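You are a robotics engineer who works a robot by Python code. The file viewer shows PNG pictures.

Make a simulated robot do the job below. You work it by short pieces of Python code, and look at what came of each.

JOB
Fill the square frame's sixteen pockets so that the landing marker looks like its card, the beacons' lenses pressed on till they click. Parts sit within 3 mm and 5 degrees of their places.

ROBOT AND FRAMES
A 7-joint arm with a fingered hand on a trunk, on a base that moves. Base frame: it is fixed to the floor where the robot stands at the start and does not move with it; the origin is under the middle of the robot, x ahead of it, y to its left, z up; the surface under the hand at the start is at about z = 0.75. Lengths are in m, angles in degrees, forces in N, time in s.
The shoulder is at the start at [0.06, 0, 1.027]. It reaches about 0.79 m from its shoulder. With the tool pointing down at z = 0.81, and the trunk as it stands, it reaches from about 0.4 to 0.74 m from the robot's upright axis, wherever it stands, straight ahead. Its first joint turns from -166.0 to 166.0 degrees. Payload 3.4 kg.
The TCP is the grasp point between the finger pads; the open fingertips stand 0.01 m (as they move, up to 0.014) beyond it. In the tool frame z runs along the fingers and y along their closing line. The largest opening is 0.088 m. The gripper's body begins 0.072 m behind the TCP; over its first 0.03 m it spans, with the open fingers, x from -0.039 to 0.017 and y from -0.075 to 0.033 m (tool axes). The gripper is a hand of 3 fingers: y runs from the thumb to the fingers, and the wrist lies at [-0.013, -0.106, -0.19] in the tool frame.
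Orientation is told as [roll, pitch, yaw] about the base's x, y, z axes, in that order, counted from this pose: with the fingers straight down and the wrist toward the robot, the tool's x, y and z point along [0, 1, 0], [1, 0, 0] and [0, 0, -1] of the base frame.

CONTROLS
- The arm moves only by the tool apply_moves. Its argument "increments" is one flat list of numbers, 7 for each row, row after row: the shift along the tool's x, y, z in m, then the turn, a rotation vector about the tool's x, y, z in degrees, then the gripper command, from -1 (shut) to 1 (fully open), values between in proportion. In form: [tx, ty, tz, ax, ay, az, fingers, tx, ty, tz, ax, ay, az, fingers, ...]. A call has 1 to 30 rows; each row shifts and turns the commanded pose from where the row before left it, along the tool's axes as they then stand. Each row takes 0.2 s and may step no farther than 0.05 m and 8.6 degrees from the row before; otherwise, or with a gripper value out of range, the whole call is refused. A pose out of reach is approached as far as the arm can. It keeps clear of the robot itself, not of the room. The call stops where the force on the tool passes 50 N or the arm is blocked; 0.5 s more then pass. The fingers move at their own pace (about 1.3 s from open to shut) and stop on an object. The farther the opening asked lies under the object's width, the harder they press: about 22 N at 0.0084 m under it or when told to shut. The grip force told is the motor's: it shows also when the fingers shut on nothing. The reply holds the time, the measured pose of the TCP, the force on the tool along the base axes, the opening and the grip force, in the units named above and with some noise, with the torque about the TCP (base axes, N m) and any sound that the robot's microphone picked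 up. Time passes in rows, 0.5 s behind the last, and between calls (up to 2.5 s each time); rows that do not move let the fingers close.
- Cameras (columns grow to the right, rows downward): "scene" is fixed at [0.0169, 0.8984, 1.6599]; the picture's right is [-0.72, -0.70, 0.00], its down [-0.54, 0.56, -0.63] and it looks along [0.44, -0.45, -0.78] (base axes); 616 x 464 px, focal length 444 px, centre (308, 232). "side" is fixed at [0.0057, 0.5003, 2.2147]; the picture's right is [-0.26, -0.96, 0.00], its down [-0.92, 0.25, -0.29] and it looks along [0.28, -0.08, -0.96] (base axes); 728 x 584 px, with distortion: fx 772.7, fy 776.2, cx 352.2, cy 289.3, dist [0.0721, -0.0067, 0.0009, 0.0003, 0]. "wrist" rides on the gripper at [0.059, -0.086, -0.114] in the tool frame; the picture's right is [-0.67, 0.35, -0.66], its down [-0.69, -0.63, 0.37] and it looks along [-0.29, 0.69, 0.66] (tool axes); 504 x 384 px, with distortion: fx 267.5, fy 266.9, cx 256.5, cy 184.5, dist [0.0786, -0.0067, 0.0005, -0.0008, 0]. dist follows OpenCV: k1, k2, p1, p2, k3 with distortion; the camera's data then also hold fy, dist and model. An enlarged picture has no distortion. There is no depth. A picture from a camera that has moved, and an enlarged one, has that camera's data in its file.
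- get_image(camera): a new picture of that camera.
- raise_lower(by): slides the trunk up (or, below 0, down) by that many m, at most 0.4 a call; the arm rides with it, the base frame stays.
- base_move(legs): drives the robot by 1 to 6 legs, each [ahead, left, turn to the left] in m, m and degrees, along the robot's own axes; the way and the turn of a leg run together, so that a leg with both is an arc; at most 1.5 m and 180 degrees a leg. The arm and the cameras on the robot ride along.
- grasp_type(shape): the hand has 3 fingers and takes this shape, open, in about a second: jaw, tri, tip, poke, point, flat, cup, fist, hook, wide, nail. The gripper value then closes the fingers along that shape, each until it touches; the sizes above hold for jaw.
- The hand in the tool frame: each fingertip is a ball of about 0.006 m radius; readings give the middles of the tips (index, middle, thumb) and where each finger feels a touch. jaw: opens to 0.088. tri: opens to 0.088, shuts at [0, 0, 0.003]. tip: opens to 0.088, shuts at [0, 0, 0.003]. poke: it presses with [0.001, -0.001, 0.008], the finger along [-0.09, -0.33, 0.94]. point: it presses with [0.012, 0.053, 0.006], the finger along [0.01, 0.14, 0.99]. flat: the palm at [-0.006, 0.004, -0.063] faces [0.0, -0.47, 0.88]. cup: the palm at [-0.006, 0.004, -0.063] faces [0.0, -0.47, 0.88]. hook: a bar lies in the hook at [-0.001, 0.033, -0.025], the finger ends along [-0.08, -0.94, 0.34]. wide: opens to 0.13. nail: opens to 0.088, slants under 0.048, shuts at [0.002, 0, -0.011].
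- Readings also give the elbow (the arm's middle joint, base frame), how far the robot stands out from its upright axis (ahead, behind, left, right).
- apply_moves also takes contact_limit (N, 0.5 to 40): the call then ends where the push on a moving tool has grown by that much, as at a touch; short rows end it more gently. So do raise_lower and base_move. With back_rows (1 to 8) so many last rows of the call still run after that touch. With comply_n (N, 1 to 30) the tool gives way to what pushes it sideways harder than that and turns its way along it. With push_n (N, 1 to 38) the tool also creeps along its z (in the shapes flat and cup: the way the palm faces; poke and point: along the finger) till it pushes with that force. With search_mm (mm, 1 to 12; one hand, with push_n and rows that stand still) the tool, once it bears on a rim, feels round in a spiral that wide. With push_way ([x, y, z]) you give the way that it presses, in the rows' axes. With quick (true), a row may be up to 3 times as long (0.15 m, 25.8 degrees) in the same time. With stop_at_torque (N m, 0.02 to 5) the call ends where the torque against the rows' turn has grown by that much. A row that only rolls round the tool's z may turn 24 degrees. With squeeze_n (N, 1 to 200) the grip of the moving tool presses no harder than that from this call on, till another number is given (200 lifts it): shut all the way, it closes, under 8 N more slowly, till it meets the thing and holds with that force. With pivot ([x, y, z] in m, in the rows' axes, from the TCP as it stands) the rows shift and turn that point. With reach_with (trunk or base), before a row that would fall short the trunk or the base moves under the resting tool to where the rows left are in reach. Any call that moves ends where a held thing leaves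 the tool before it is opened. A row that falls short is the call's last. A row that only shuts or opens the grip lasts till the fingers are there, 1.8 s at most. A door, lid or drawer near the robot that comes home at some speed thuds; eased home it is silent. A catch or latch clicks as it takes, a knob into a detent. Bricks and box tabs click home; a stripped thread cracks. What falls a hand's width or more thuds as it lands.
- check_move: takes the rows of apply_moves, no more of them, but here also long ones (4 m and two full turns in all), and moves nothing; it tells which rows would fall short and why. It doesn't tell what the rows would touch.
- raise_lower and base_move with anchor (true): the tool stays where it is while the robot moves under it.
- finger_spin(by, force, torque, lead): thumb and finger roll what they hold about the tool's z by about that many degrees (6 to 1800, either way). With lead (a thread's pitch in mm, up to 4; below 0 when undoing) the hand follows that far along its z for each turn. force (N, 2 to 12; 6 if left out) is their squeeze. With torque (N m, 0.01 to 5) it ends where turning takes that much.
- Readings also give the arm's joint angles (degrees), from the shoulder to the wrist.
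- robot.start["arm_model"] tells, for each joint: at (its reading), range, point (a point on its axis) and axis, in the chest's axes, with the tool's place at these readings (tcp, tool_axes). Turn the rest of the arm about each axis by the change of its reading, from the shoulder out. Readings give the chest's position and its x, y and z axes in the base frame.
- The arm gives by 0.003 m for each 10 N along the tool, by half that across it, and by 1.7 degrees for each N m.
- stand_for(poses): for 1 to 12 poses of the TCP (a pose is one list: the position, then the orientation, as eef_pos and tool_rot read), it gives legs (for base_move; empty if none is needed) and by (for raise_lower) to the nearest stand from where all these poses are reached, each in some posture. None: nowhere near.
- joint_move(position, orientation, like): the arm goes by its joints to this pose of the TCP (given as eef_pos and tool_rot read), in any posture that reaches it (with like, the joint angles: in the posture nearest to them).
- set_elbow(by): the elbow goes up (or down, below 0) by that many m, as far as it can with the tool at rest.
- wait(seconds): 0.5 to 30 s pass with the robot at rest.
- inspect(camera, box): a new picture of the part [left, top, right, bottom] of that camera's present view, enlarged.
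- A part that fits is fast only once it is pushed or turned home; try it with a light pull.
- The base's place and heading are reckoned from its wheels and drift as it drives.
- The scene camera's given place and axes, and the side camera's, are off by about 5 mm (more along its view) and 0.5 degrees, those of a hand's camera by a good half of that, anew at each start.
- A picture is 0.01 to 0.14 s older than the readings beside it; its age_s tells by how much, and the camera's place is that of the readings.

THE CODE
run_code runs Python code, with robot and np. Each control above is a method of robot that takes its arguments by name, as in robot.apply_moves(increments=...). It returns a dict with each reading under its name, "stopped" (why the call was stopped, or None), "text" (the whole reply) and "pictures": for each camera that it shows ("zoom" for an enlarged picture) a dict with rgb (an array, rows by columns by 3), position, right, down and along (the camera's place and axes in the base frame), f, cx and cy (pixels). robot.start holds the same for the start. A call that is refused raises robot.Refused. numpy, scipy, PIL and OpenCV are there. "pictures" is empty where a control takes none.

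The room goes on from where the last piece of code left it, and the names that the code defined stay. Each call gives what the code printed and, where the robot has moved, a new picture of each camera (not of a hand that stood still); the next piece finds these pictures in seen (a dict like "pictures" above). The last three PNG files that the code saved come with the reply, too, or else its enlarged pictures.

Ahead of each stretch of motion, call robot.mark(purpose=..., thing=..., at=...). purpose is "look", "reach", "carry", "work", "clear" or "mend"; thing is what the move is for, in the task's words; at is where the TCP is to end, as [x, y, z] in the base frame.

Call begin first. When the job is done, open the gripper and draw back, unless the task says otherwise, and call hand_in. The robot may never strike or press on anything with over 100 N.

Request:
begin()

```text
The code runs in /workdir/runs/start0.
t: 0.0
eef_pos: [0.4586, 0.0778, 1.0476]
tool_rot: [-0.1, 0.0, 0.0]
wrist_force: [-0.6, 0.3, 0.5]
torque: [-0.02, 0.0, -0.03]
width: 0.0873
gripper_force: 0.1
shape: jaw
fingertips: [[0.0054, 0.0489, 0.002], [-0.0093, 0.0499, 0.0036], [0.0002, -0.0501, 0.0014]]
joint angles: [-9.3, -9.2, 2.9, 115.1, -11.1, 38.3, 18.8]
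elbow: [0.0547, 0.0006, 1.2893]
trunk travel left (down, up): [-0.5, 0.09]
robot x, y, heading: [-0.0039, -0.0005, -0.2]
stands out: [0.522, 0.245, 0.248, 0.236]
chest position: [-0.0009, 0.0008, 1.0257]
chest axes: [[1.0, 0.0, 0.0005], [0.0, 1.0, -0.0006], [-0.0005, 0.0006, 1.0]]
at 0 s; pictures: scene, wrist, side
```

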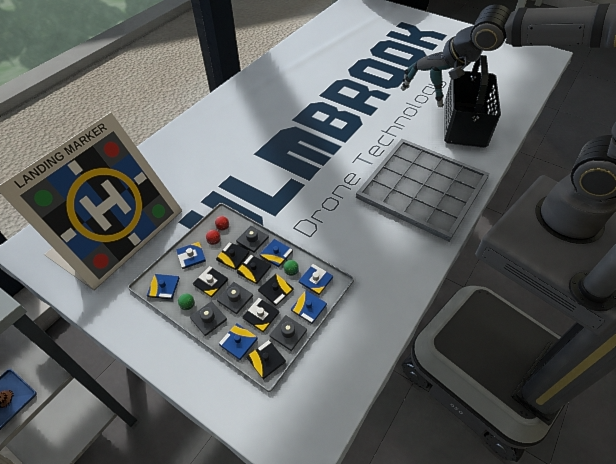

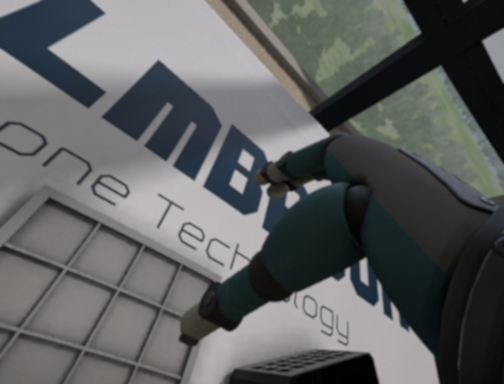

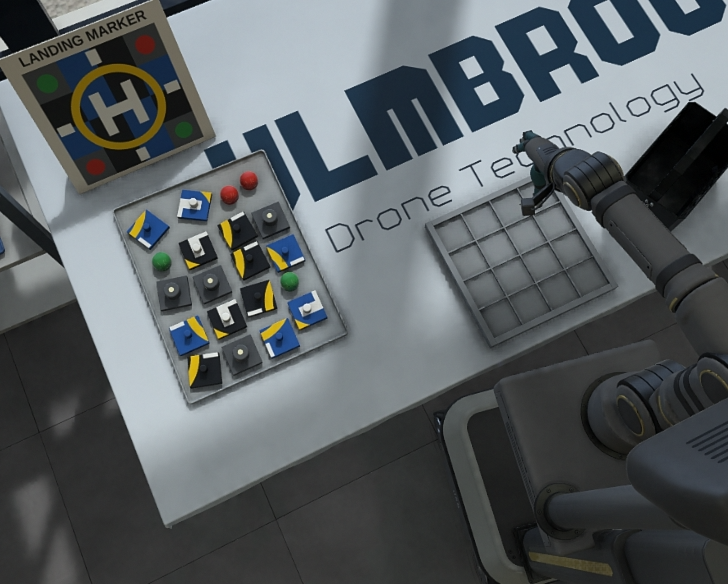

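```python
import numpy as np, cv2, json
from PIL import Image
print(robot.start.keys())
print(robot.start['arm_model'])
for k,v in robot.start['pictures'].items():
    print(k,{a:b for a,b in v.items() if a!='rgb'})
r=robot.inspect(camera='side',box=[0,0,230,200]); Image.fromarray(r['pictures']['zoom']['rgb']).save('card.png')
print({a:b for a,b in r['pictures']['zoom'].items() if a!='rgb'}, r['pictures']['zoom']['rgb'].shape)
r=robot.inspect(camera='side',box=[100,140,360,410]); Image.fromarray(r['pictures']['zoom']['rgb']).save('tray.png')
r=robot.inspect(camera='scene',box=[0,105,190,295]); Image.fromarray(r['pictures']['zoom']['rgb']).save('card2.png')
print(r['text'])
```

```text
dict_keys(['stopped', 'text', 't', 'eef_pos', 'tool_rot', 'wrist_force', 'torque', 'width', 'gripper_force', 'shape', 'fingertips', 'joint angles', 'elbow', 'trunk travel left (down, up)', 'robot x, y, heading', 'stands out', 'chest position', 'chest axes', 'pictures', 'arm_model'])
{'at': [-9.26, -9.22, 2.87, 115.11, -11.14, 38.27, 18.77], 'range': [[-164.0, 164.0], [-84.0, 118.0], [-147.0, 147.0], [2.0, 147.0], [-164.0, 164.0], [-115.0, 115.0], [-172.0, 172.0]], 'point': [[0.0605, -0.0006, -0.1532], [0.0605, -0.0006, 0.0003], [0.0482, -0.0027, 0.0774], [0.0526, -0.0004, 0.2628], [0.1552, 0.0216, 0.2685], [0.3539, 0.0638, 0.2105], [0.396, 0.0638, 0.1546]], 'axis': [[-0.0005, 0.0006, -1.0], [-0.1609, 0.987, 0.0007], [-0.1576, -0.0264, 0.9872], [-0.2095, 0.9778, -0.0073], [0.9407, 0.1995, -0.2745], [-0.2571, 0.9469, -0.1929], [0.6013, 0.0005, -0.799]], 'slides': [False, False, False, False, False, False, False], 'tcp': [0.4597, 0.0766, 0.0206], 'tool_axes': [[0.0, 1.0, 0.0006], [1.0, 0.0, -0.0006], [-0.0006, 0.0006, -1.0]]}
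scene {'position': array([0.0169, 0.8984, 1.6599]), 'right': array([-0.7165, -0.6976,  0.    ]), 'down': array([-0.5437,  0.5584, -0.6266]), 'along': array([ 0.4371, -0.449 , -0.7793]), 'f': 444.1, 'cx': 308.0, 'cy': 232.0, 'age_s': 0.139}
wrist {'position': array([0.3731, 0.1366, 1.1619]), 'right': array([ 0.3469, -0.67  ,  0.6564]), 'down': array([-0.63  , -0.6849, -0.366 ]), 'along': array([ 0.6948, -0.2866, -0.6597]), 'f': 267.5, 'cx': 256.5, 'cy': 184.5, 'fy': 266.9, 'dist': array([ 0.0786, -0.0067,  0.0005, -0.0008,  0.    ]), 'model': 'radial', 'age_s': 0.134}
side {'position': array([0.0057, 0.5003, 2.2147]), 'right': array([-0.2623, -0.965 ,  0.    ]), 'down': array([-0.9234,  0.2509, -0.2905]), 'along': array([ 0.2803, -0.0762, -0.9569]), 'f': 772.7, 'cx': 352.2, 'cy': 289.3, 'fy': 776.2, 'dist': array([ 0.0721, -0.0067,  0.0009,  0.0003,  0.    ]), 'model': 'radial', 'age_s': 0.117}
{'position': array([0.0057, 0.5003, 2.2147]), 'right': array([-0.2623, -0.965 ,  0.    ]), 'down': array([-0.9234,  0.2509, -0.2905]), 'along': array([ 0.2803, -0.0762, -0.9569]), 'f': 2275.2, 'cx': 1053.1, 'cy': 839.4, 'age_s': 0.117} (581, 728, 3)
2.44 times; it has an f, cx and cy of its own
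at 0 s; pictures: card.png, tray.png, card2.png
```

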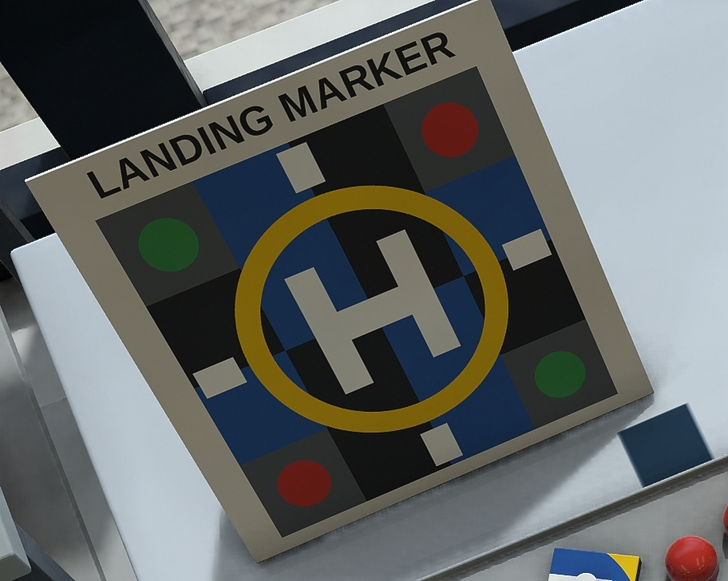

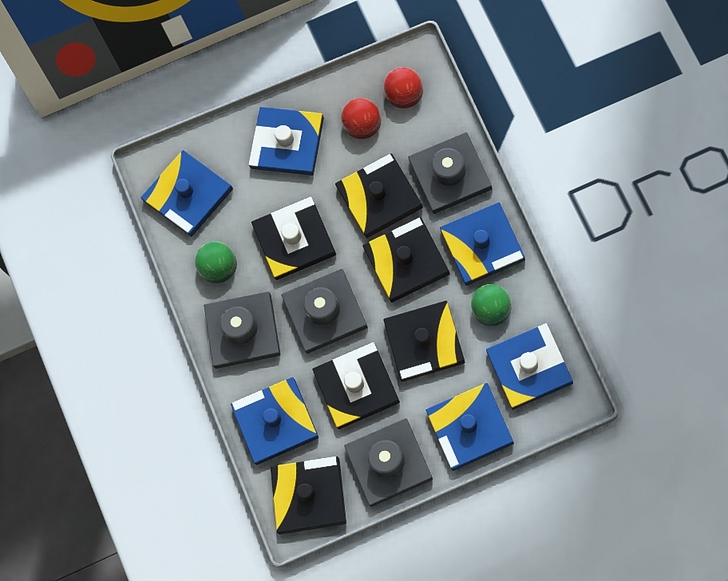

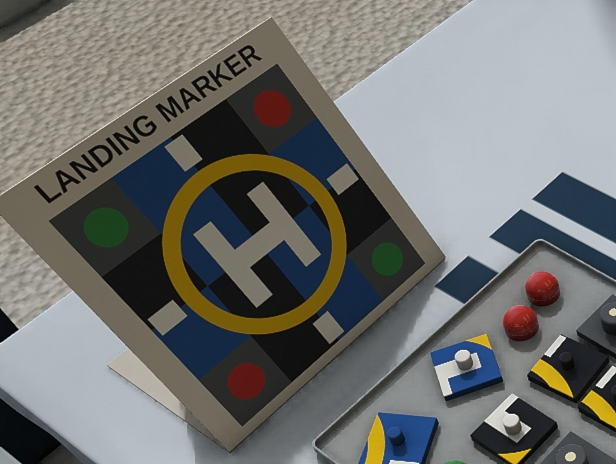

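```python
def zoom(cam,box,name=None):
    r=robot.inspect(camera=cam,box=box); p=r['pictures']['zoom']
    if name: Image.fromarray(p['rgb']).save(name)
    return p
z1=zoom('scene',[195,205,298,282],'a.png')
z2=zoom('scene',[350,130,496,245],'b.png')
z3=zoom('side',[418,170,628,350],'c.png')
```

```text
at 0 s; pictures: a.png, b.png, c.png
```

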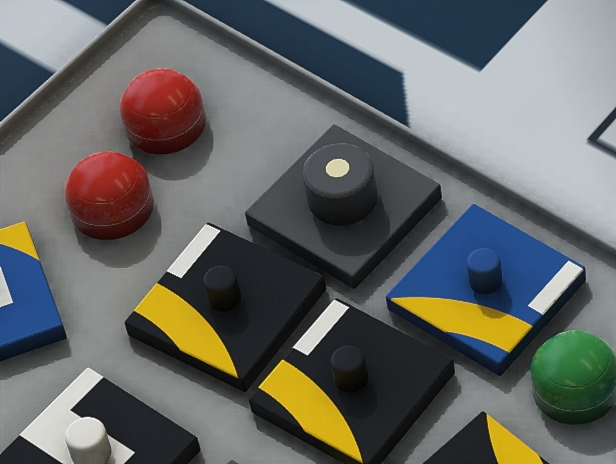

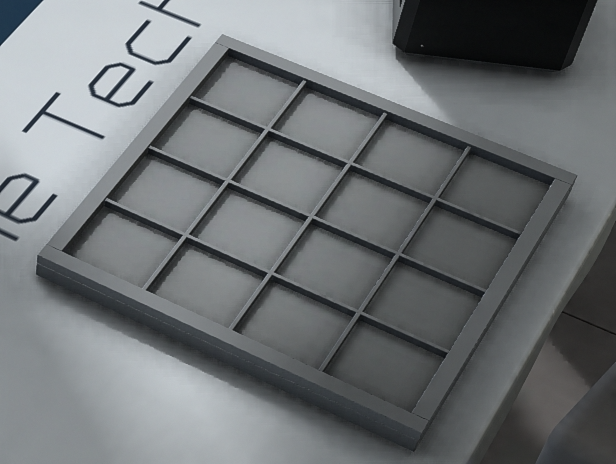

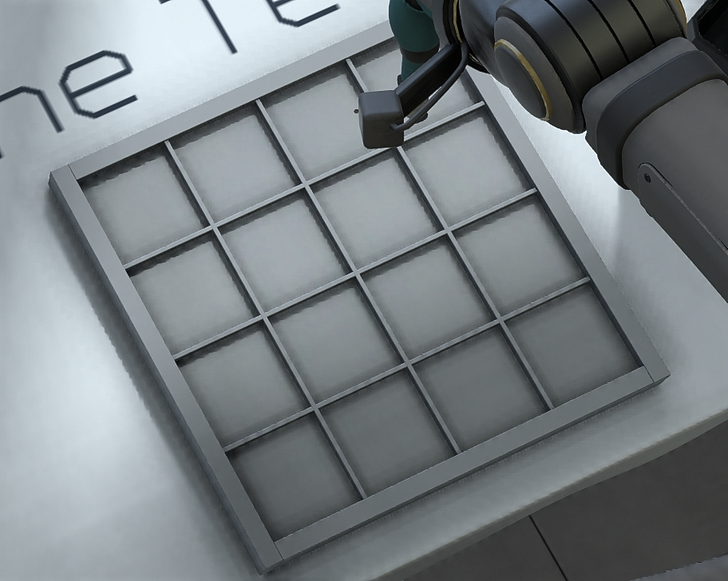

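```python
def camd(p): return {k:v for k,v in p.items() if k!='rgb'}
def Rm(c): return np.array([c['right'],c['down'],c['along']],float)
def proj(c,P):
    P=np.atleast_2d(np.array(P,float)); q=(P-c['position'])@Rm(c).T
    x=q[:,0]/q[:,2]; y=q[:,1]/q[:,2]
    if c.get('dist') is not None:
        k1,k2,p1,p2,k3=c['dist']; r2=x*x+y*y; s=1+k1*r2+k2*r2**2+k3*r2**3
        x,y=x*s+2*p1*x*y+p2*(r2+2*x*x), y*s+p1*(r2+2*y*y)+2*p2*x*y
    return np.c_[c['f']*x+c['cx'], c.get('fy',c['f'])*y+c['cy']]
def ray(c,uv):
    uv=np.atleast_2d(np.array(uv,float))
    if c.get('dist') is not None:
        K=np.array([[c['f'],0,c['cx']],[0,c.get('fy',c['f']),c['cy']],[0,0,1]])
        n=cv2.undistortPoints(uv.reshape(-1,1,2),K,np.array(c['dist'])).reshape(-1,2)
    else: n=np.c_[(uv[:,0]-c['cx'])/c['f'],(uv[:,1]-c['cy'])/c.get('fy',c['f'])]
    d=np.c_[n,np.ones(len(n))]@Rm(c)
    return d/np.linalg.norm(d,axis=1)[:,None]
def onz(c,uv,z):
    d=ray(c,uv); t=(z-c['position'][2])/d[:,2]; return c['position']+d*t[:,None]
def tri(obs):
    A=np.zeros((3,3)); b=np.zeros(3)
    for c,uv in obs:
        d=ray(c,uv)[0]; M=np.eye(3)-np.outer(d,d); A+=M; b+=M@c['position']
    P=np.linalg.solve(A,b)
    return P,[np.linalg.norm(np.cross(P-c['position'],ray(c,uv)[0])) for c,uv in obs]
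def mosaic(cam,box,S=6):
    base=robot.start['pictures'][cam]; H,W=base['rgb'].shape[:2]
    w,h=W/S,H/S
    xs=np.linspace(box[0],box[2]-w,max(1,int(np.ceil((box[2]-box[0]-w)/(w*0.85)))+1))
    ys=np.linspace(box[1],box[3]-h,max(1,int(np.ceil((box[3]-box[1]-h)/(h*0.85)))+1))
    ps=[]
    for y in ys:
        for x in xs:
            ps.append(zoom(cam,[int(x),int(y),int(x)+int(np.ceil(w)),int(y)+int(np.ceil(h))]))
    F=base['f']*S
    lo=np.min([[(0-p['cx'])/p['f'],(0-p['cy'])/p['f']] for p in ps],0)
    hi=np.max([[(p['rgb'].shape[1]-p['cx'])/p['f'],(p['rgb'].shape[0]-p['cy'])/p['f']] for p in ps],0)
    cx,cy=-lo*F; Wm,Hm=((hi-lo)*F).astype(int)
    acc=np.zeros((Hm,Wm,3)); ws=np.zeros((Hm,Wm))
    for p in ps:
        s=F/p['f']; M=np.array([[s,0,cx-s*p['cx']+0.5*s-0.5],[0,s,cy-s*p['cy']+0.5*s-0.5]])
        hh,ww=p['rgb'].shape[:2]
        wt=np.outer(np.minimum(np.arange(hh),np.arange(hh)[::-1]),np.minimum(np.arange(ww),np.arange(ww)[::-1])).astype(np.float32)**2
        wi=cv2.warpAffine(wt,M,(Wm,Hm)); im=cv2.warpAffine(p['rgb'].astype(np.float32),M,(Wm,Hm),flags=cv2.INTER_CUBIC,borderMode=cv2.BORDER_REPLICATE)
        acc+=im*wi[...,None]; ws+=wi
    out=dict(camd(ps[0])); out.update(f=F,cx=cx,cy=cy,rgb=np.clip(acc/np.maximum(ws,1e-6)[...,None],0,255).astype(np.uint8))
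    return out
MT={'side':mosaic('side',[105,140,355,412]),'scene':mosaic('scene',[122,196,362,398])}
MF={'side':mosaic('side',[418,170,628,352]),'scene':mosaic('scene',[348,132,496,246])}
for k in MT: print(k,MT[k]['rgb'].shape,MF[k]['rgb'].shape)
Image.fromarray(MT['side']['rgb']).save('mt_side.png');Image.fromarray(MT['scene']['rgb']).save('mt_scene.png')
```

```text
side (1621, 1495, 3) (1085, 1253, 3)
scene (1212, 1443, 3) (684, 891, 3)
at 0 s; pictures: mt_side.png, mt_scene.png
```

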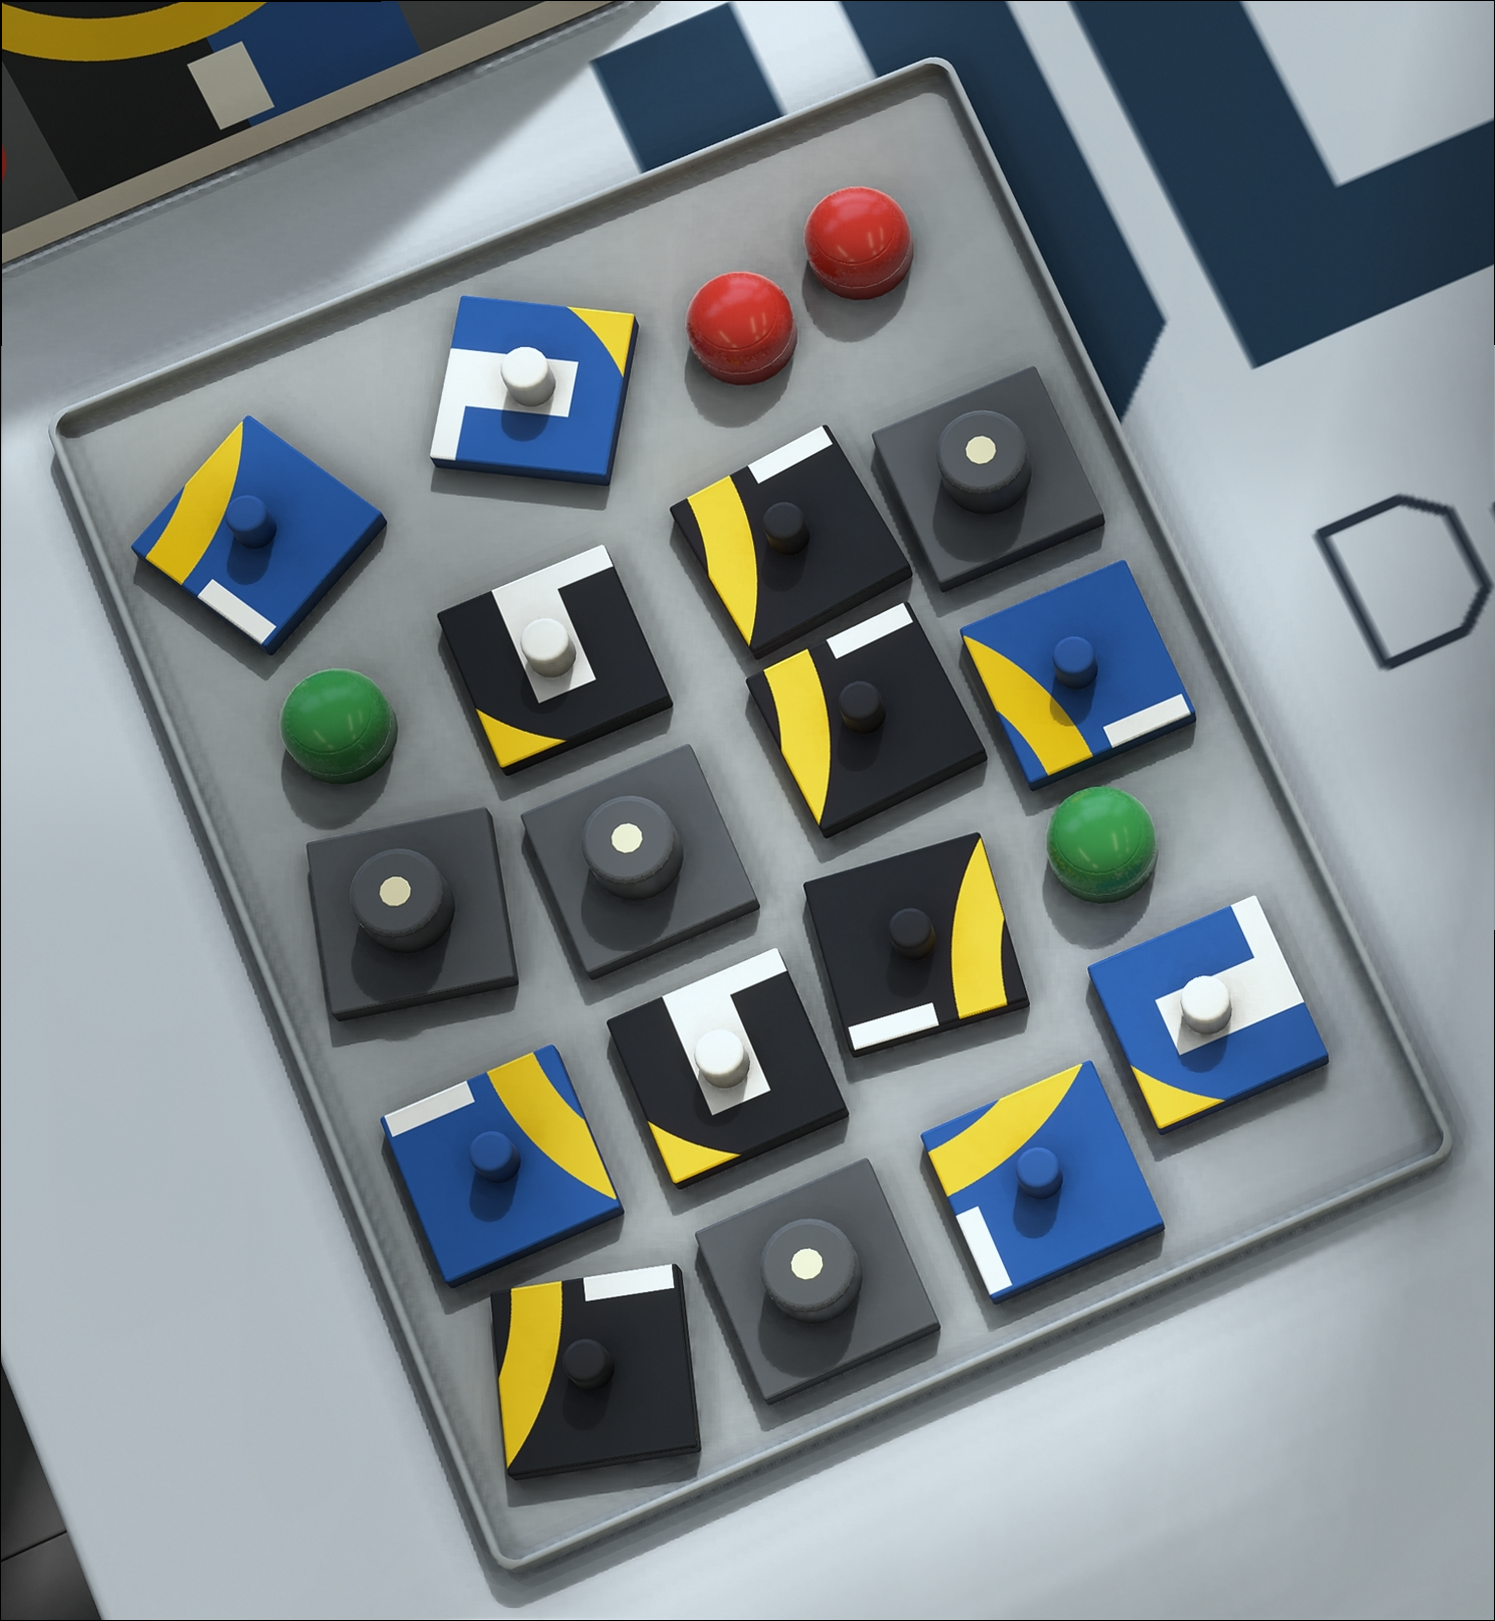

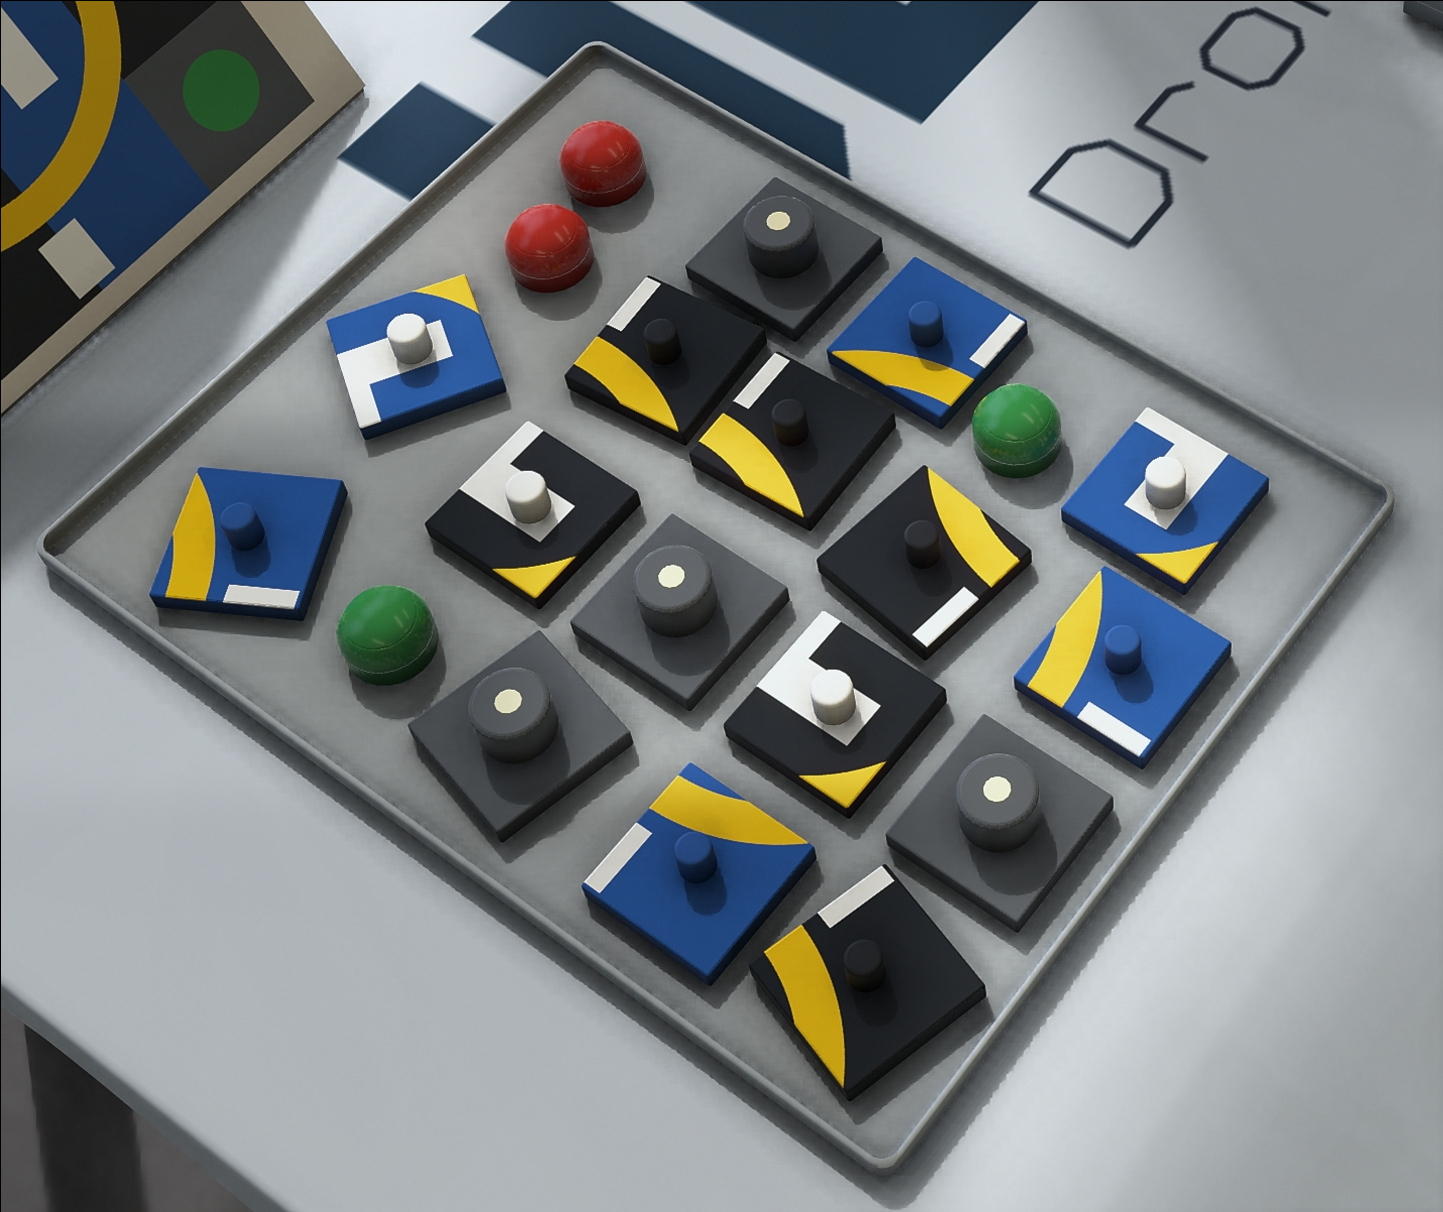

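```python
Image.fromarray(MF['side']['rgb']).save('mf_side.png');Image.fromarray(MF['scene']['rgb']).save('mf_scene.png')
W0=mosaic('wrist',[0,170,252,384],S=3)
Image.fromarray(W0['rgb']).save('w0.png')
print(camd(W0))
for s,c in [((980,450),(778,220)),((626,837),(671,576)),((395,890),(508,701)),((806,1263),(997,789)),((1256,896),(1147,408)),((248,417),(200,467))]:
    print(tri([(MT['side'],s),(MT['scene'],c)]))
```

```text
{'position': array([0.3731, 0.1366, 1.1619]), 'right': array([ 0.3469, -0.67  ,  0.6564]), 'down': array([-0.63  , -0.6849, -0.366 ]), 'along': array([ 0.6948, -0.2866, -0.6597]), 'f': 802.5, 'cx': np.float64(740.0570692194405), 'cy': np.float64(43.46957704674746), 'age_s': 0.134}
(array([0.60426815, 0.50340427, 0.79902479]), [np.float64(0.004883599869398033), np.float64(0.00488359986939801)])
(array([0.50485493, 0.6438229 , 0.79746397]), [np.float64(0.00488908352409278), np.float64(0.00488908352409256)])
(array([0.50735895, 0.7187314 , 0.79614493]), [np.float64(0.004908430044698288), np.float64(0.004908430044698508)])
(array([0.35340497, 0.61959724, 0.79970394]), [np.float64(0.004554033337917662), np.float64(0.004554033337917582)])
(array([0.43863641, 0.45407672, 0.77855959]), [np.float64(0.004598911568294835), np.float64(0.004598911568294733)])
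(array([0.69022249, 0.73611241, 0.77504286]), [np.float64(0.0053372017772611675), np.float64(0.005337201777260864)])
at 0 s; pictures: mf_side.png, mf_scene.png, w0.png
```

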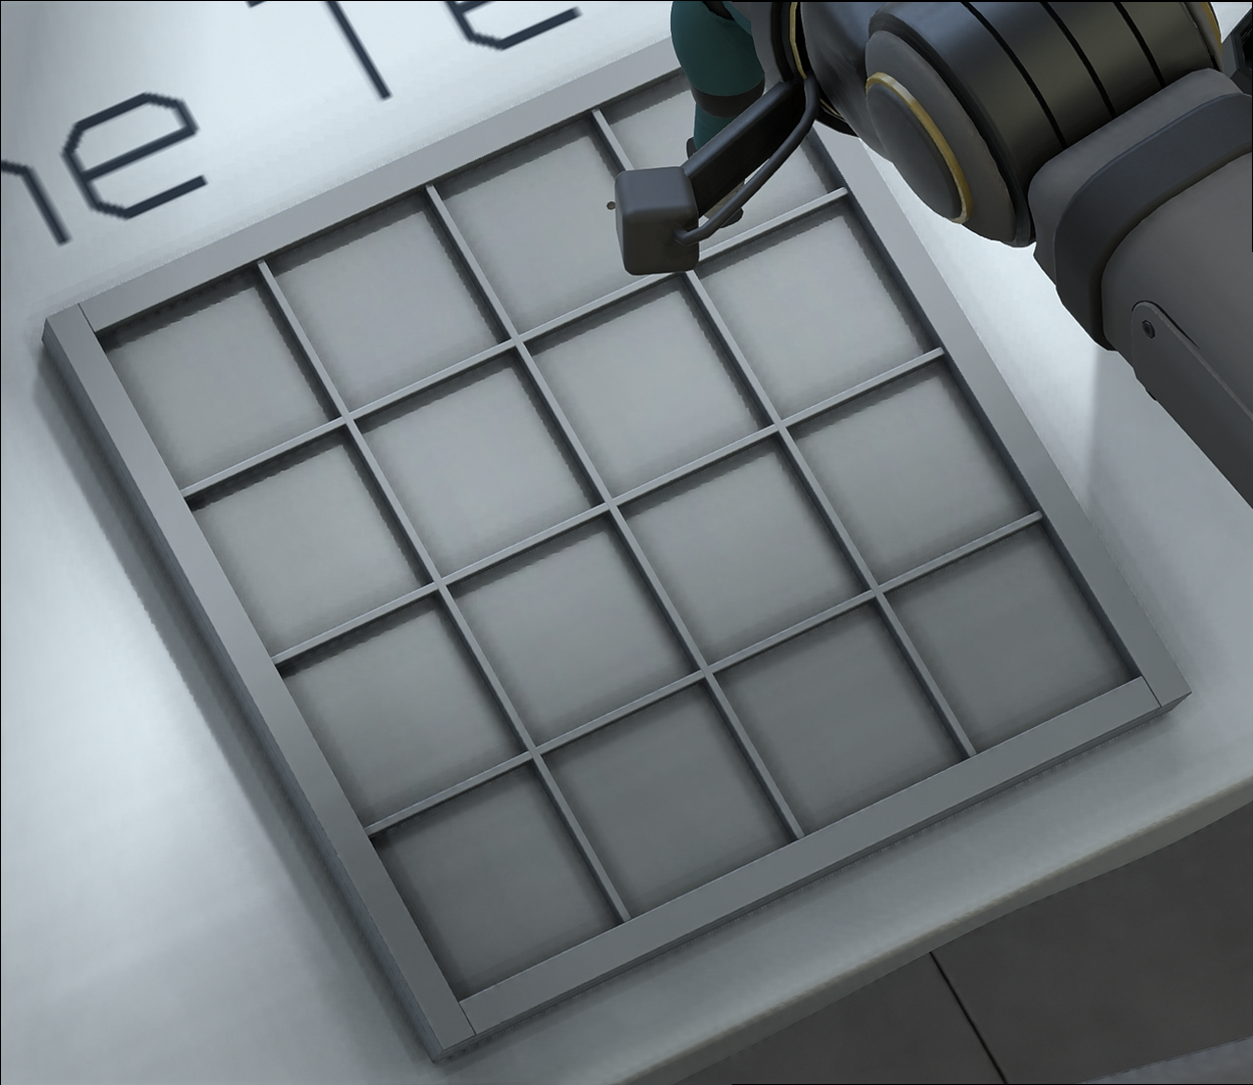

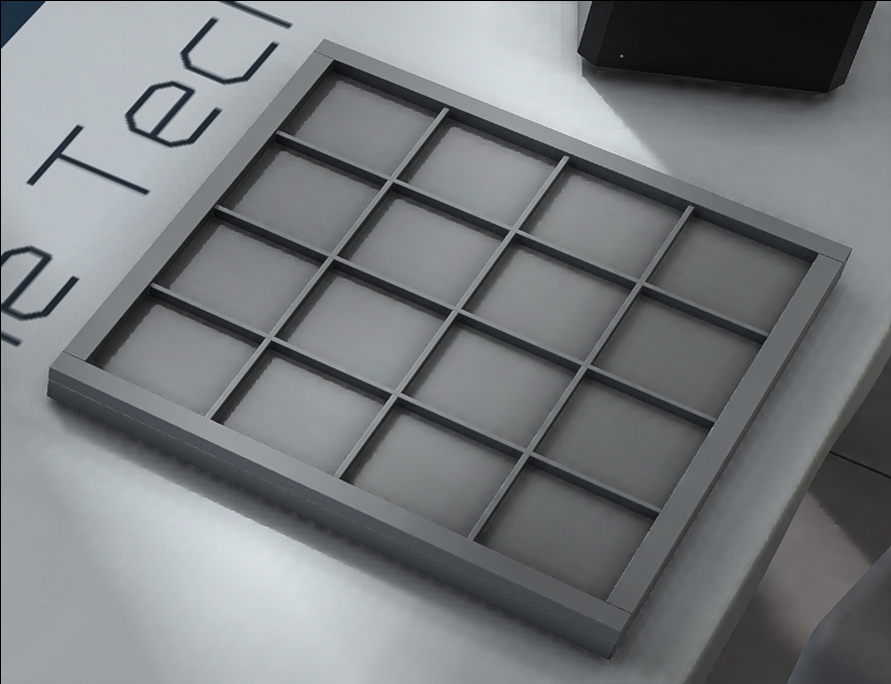

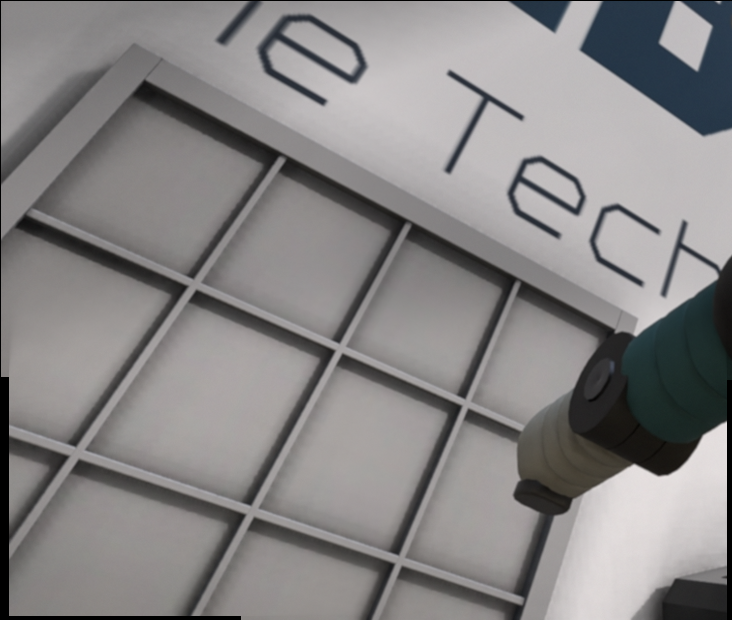

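```python
from scipy.optimize import least_squares
from scipy.spatial.transform import Rotation as Rot
from scipy import ndimage as ndi
np.set_printoptions(precision=4,suppress=True,linewidth=160)
cs=np.array([[(248,416),(386,517),(272,647),(132,545)],[(461,296),(637,314),(608,475),(431,458)],[(827,425),(912,570),(754,649),(670,505)],[(1034,367),(1104,514),(943,582),(873,434)],[(606,545),(671,698),(504,766),(438,612)],[(906,603),(986,752),(826,829),(746,679)],[(1126,561),(1195,713),(1031,782),(961,629)],[(690,744),(759,903),(591,972),(521,815)],[(488,808),(518,978),(337,1014),(307,844)],[(979,832),(1028,1000),(853,1050),(804,884)],[(1256,896),(1328,1056),(1161,1129),(1088,969)],[(779,949),(848,1110),(676,1183),(607,1019)],[(553,1045),(623,1209),(450,1282),(381,1118)],[(1091,1061),(1164,1224),(995,1298),(921,1135)],[(869,1159),(940,1325),(768,1399),(696,1233)],[(679,1264),(700,1447),(511,1474),(491,1293)]],float)+.5
cc=np.array([[(200,467),(346,480),(302,609),(151,596)],[(327,319),(466,274),(504,378),(362,427)],[(649,276),(766,335),(684,431),(566,370)],[(776,177),(882,238),(794,328),(686,264)],[(529,421),(639,494),(538,597),(426,520)],[(777,353),(894,417),(808,517),(691,452)],[(916,257),(1027,320),(941,416),(828,349)],[(673,514),(788,592),(688,701),(571,620)],[(540,631),(632,735),(502,834),(409,726)],[(927,465),(1031,552),(925,648),(818,559)],[(1147,408),(1269,479),(1185,586),(1062,510)],[(825,611),(945,693),(847,808),(725,724)],[(689,763),(816,848),(710,976),(583,885)],[(1103,567),(1231,644),(1143,758),(1015,678)],[(983,714),(1113,798),(1018,921),(887,833)],[(886,864),(986,986),(848,1093),(750,964)]],float)+.5
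kind=['eB','cB','eK','G','cK','eK','eB','G','G','eK','cB','cK','eB','eB','G','eK']
fs={(1,1):(347,417),(1,0):(516,341),(0,1):(440,585),(0,0):(610,504),(0,-1):(779,426),(-1,1):(534,753),(-1,0):(706,671),(-1,-1):(876,591)}
fc={(1,1):(270,339),(1,0):(331,257),(1,-1):(391,179),(0,1):(396,394),(0,0):(456,310),(0,-1):(513,232),(-1,1):(528,453),(-1,0):(586,366),(-1,-1):(641,284)}
fw={(1,1):(192,286),(1,0):(341,348),(1,-1):(466,403),(0,1):(77,454),(0,0):(251,512),(0,-1):(400,560)}
def corr(c,d):  # d: shift (cam axes) and rotvec (cam axes)
    R=Rm(c); u,_,vt=np.linalg.svd(R); R=u@vt
    R2=Rot.from_rotvec(d[3:6]).as_matrix().T@R
    o=dict(c); o.update(position=np.array(c['position'])+d[:3]@R,right=R2[0],down=R2[1],along=R2[2]); return o
def R2(t): return np.array([[np.cos(t),-np.sin(t)],[np.sin(t),np.cos(t)]])
def loc(pose,uv,z):
    uv=np.atleast_2d(np.array(uv,float)); return np.c_[uv@R2(pose[2]).T+pose[:2],np.broadcast_to(z,len(uv))]
sq=np.array([[1,1],[1,-1],[-1,-1],[-1,1]])*.5
t0=[]
for i in range(16):
    P=onz(MT['side'],cs[i],0.77)[:,:2]; m=P.mean(0); d=P[0]-m; t0.append([*m,np.arctan2(d[1],d[0])-np.pi/4])
def res(x):
    ds,dc,dw=x[:6],x[6:12],x[12:18]; s,zt,fx,fy,ft,zf,pit=x[18:25]; T=x[25:].reshape(16,3)
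    P=np.vstack([loc(t,sq*s,zt) for t in T])
    r=[(proj(corr(MT['side'],ds),P)-cs.reshape(-1,2)).ravel(),(proj(corr(MT['scene'],dc),P)-cc.reshape(-1,2)).ravel()]
    for f,c in [(fs,corr(MF['side'],ds)),(fc,corr(MF['scene'],dc)),(fw,corr(W0,dw))]:
        r.append((proj(c,loc([fx,fy,ft],np.array(list(f))*pit,zf))-np.array(list(f.values()))-.5).ravel())
    sg=np.array([.004,.004,.008,.006,.006,.006])
    r+= [ds/sg,dc/sg,dw/(sg*.55)]
    return np.concatenate(r)
x0=np.r_[np.zeros(18),.056,.77,.43,.11,0.17,.765,.06,np.ravel(t0)]
S0=least_squares(res,x0,x_scale=0.01); x=S0.x
print(np.sqrt(np.mean(S0.fun[:-18]**2)),x[:18].reshape(3,6),x[18:25],sep='\n'); print(np.c_[x[25:].reshape(16,3)[:,:2],np.degrees(x[25:].reshape(16,3)[:,2])])
print(np.sqrt(np.diag(np.linalg.inv(S0.jac.T@S0.jac)))[:28])
zc=zoom('side',[0,0,230,200])
src=np.float32([(95,220),(477,67),(617,394),(281,536)]); dst=np.float32([(0,0),(800,0),(800,800),(0,800)])
Image.fromarray(cv2.warpPerspective(zc['rgb'],cv2.getPerspectiveTransform(src,dst),(800,800))).save('cardr.png')
cardr=np.array(Image.open('cardr.png'))
```

```text
1.074431359507294
[[-0.0122 -0.0022  0.006  -0.0052  0.0103 -0.006 ]
 [ 0.0021  0.0032  0.0081 -0.0016 -0.0068 -0.0038]
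 [ 0.0027  0.0023 -0.0026 -0.0018  0.0012 -0.0021]]
[0.0587 0.7633 0.4063 0.0461 0.1865 0.7701 0.064 ]
[[  0.6478   0.7416 -51.3975]
 [  0.6758   0.6428 -21.235 ]
 [  0.6008   0.5715 -75.3365]
 [  0.606    0.5029 -80.229 ]
 [  0.58     0.6558 -80.805 ]
 [  0.5334   0.5615 -77.2714]
 [  0.5306   0.4903 -80.5965]
 [  0.5043   0.6435 -80.6233]
 [  0.5056   0.7186 -92.4036]
 [  0.4539   0.5629 -87.8856]
 [  0.4066   0.4774 -80.5502]
 [  0.4292   0.6309 -80.9512]
 [  0.4161   0.7073 -80.1741]
 [  0.3667   0.5419 -80.2107]
 [  0.3537   0.6181 -80.4694]
 [  0.3432   0.6923 -95.987 ]]
[0.003  0.003  0.0059 0.0021 0.0021 0.0026 0.0028 0.0026 0.0046 0.0014 0.002  0.0023 0.002  0.002  0.0039 0.0031 0.0031 0.0028 0.0004 0.0047 0.0032 0.0029
 0.0028 0.0046 0.0004 0.004  0.0034 0.0042]
at 0 s; pictures: cardr.png
```

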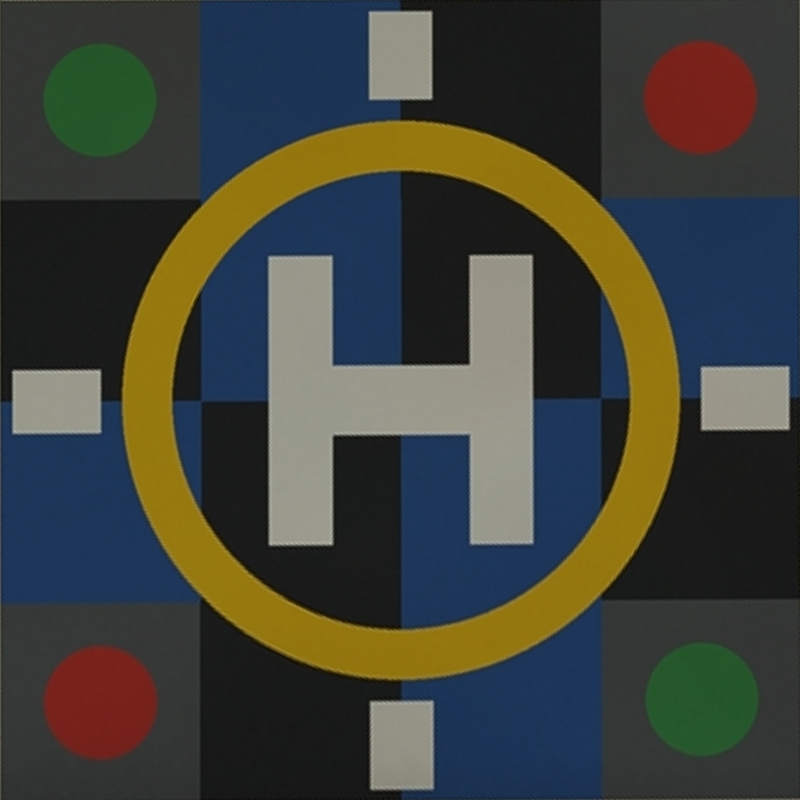

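```python
CAL={'side':x[:6].copy(),'scene':x[6:12].copy(),'wrist':x[12:18].copy()}
T=x[25:].reshape(16,3).copy(); ZT=x[19]; FR=x[20:23].copy(); ZF=x[23]; PIT=x[24]; TS=x[18]
def samp(c,P,rgb=None):
    uv=(proj(c,P.reshape(-1,3))-.5).astype(np.float32).reshape(P.shape[0],P.shape[1],2)
    return cv2.remap(c['rgb'] if rgb is None else rgb,uv[...,0],uv[...,1],cv2.INTER_LINEAR)
def ortho(c,pose,z,half,res=0.00025):
    hx,hy=(half,half) if np.isscalar(half) else half
    a=np.arange(hx,-hx,-res)-res/2; b=np.arange(hy,-hy,-res)-res/2
    A,B=np.meshgrid(a,b,indexing='ij')
    return samp(c,loc(pose,np.c_[A.ravel(),B.ravel()],z).reshape(len(a),len(b),3))
cS=corr(MT['side'],CAL['side']); cC=corr(MT['scene'],CAL['scene'])
# match each tile to the card
cell=lambda r,c: cv2.resize(cardr[r*200+8:r*200+192,c*200+8:c*200+192],(100,100),interpolation=cv2.INTER_AREA).astype(float)
def cls(im,gain):
    im=im*gain; R,G,B=im[...,0],im[...,1],im[...,2]
    o=np.zeros(im.shape[:2],int); o[(B>R*1.6)&(B>70)]=1; o[(R>120)&(B<R*.6)]=2; o[(R>140)&(B>130)]=3; return o
ims=[];MATCH={}
for i in range(16):
    im=ortho(cS,T[i],ZT,0.0295,0.00059); ims.append(ortho(cS,T[i],ZT,0.035,0.00025))
    if kind[i]=='G': continue
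    a=cls(im.astype(float),1); sc=[]
    for r in range(4):
        for c in range(4):
            b=cls(cell(r,c),1.4)
            for k in range(4): sc.append((np.mean(np.rot90(a,k)==b),r,c,k))
    sc.sort(reverse=True); n=4 if kind[i][0]=='e' else 2
    # tile yaw T + 90k (ccw) shows as the card's cell: turn needed = FR yaw - T yaw + 90k
    MATCH[i]={(r,c):k for s,r,c,k in sc[:n]}
    print(i,kind[i],[((r,c),round(s,2),round((np.degrees(FR[2]-T[i,2])+90*k+180)%360-180)) for s,r,c,k in sc[:n+1]])
Image.fromarray(np.vstack([np.hstack(ims[j*4:j*4+4]) for j in range(4)])).save('a.png')
Image.fromarray(ortho(corr(MF['side'],CAL['side']),FR,ZF,0.15)).save('b.png')
Image.fromarray(ortho(corr(MF['scene'],CAL['scene']),FR,ZF,0.15)).save('c.png')
```

```text
0 eB [((0, 1), np.float64(0.88), 152), ((2, 0), np.float64(0.87), -118), ((1, 3), np.float64(0.86), 62), ((3, 2), np.float64(0.86), -28), ((0, 1), np.float64(0.51), 62)]
1 cB [((1, 1), np.float64(0.91), 122), ((2, 2), np.float64(0.9), -58), ((1, 1), np.float64(0.61), -58)]
2 eK [((1, 0), np.float64(0.98), 176), ((3, 1), np.float64(0.96), -94), ((2, 3), np.float64(0.96), -4), ((0, 2), np.float64(0.96), 86), ((3, 3), np.float64(0.73), -4)]
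4 cK [((1, 2), np.float64(0.91), -179), ((2, 1), np.float64(0.9), 1), ((3, 3), np.float64(0.71), 1)]
5 eK [((1, 0), np.float64(0.99), 178), ((3, 1), np.float64(0.97), -92), ((2, 3), np.float64(0.97), -2), ((0, 2), np.float64(0.97), 88), ((3, 3), np.float64(0.73), -2)]
6 eB [((2, 0), np.float64(0.93), -179), ((0, 1), np.float64(0.92), 91), ((1, 3), np.float64(0.91), 1), ((3, 2), np.float64(0.91), -89), ((2, 2), np.float64(0.52), -179)]
9 eK [((0, 2), np.float64(0.97), -81), ((2, 3), np.float64(0.97), -171), ((3, 1), np.float64(0.97), 99), ((1, 0), np.float64(0.95), 9), ((3, 3), np.float64(0.72), 9)]
10 cB [((1, 1), np.float64(0.93), -89), ((2, 2), np.float64(0.9), 91), ((2, 2), np.float64(0.63), -89)]
11 cK [((1, 2), np.float64(0.94), -178), ((2, 1), np.float64(0.92), 2), ((3, 3), np.float64(0.69), 2)]
12 eB [((0, 1), np.float64(0.93), -89), ((1, 3), np.float64(0.92), -179), ((3, 2), np.float64(0.91), 91), ((2, 0), np.float64(0.91), 1), ((2, 2), np.float64(0.51), 1)]
13 eB [((0, 1), np.float64(0.95), -179), ((2, 0), np.float64(0.94), -89), ((1, 3), np.float64(0.92), 91), ((3, 2), np.float64(0.92), 1), ((0, 1), np.float64(0.54), -89)]
15 eK [((1, 0), np.float64(0.98), -163), ((3, 1), np.float64(0.96), -73), ((2, 3), np.float64(0.96), 17), ((0, 2), np.float64(0.96), 107), ((3, 3), np.float64(0.74), 17)]
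at 0 s; pictures: a.png, b.png, c.png
```

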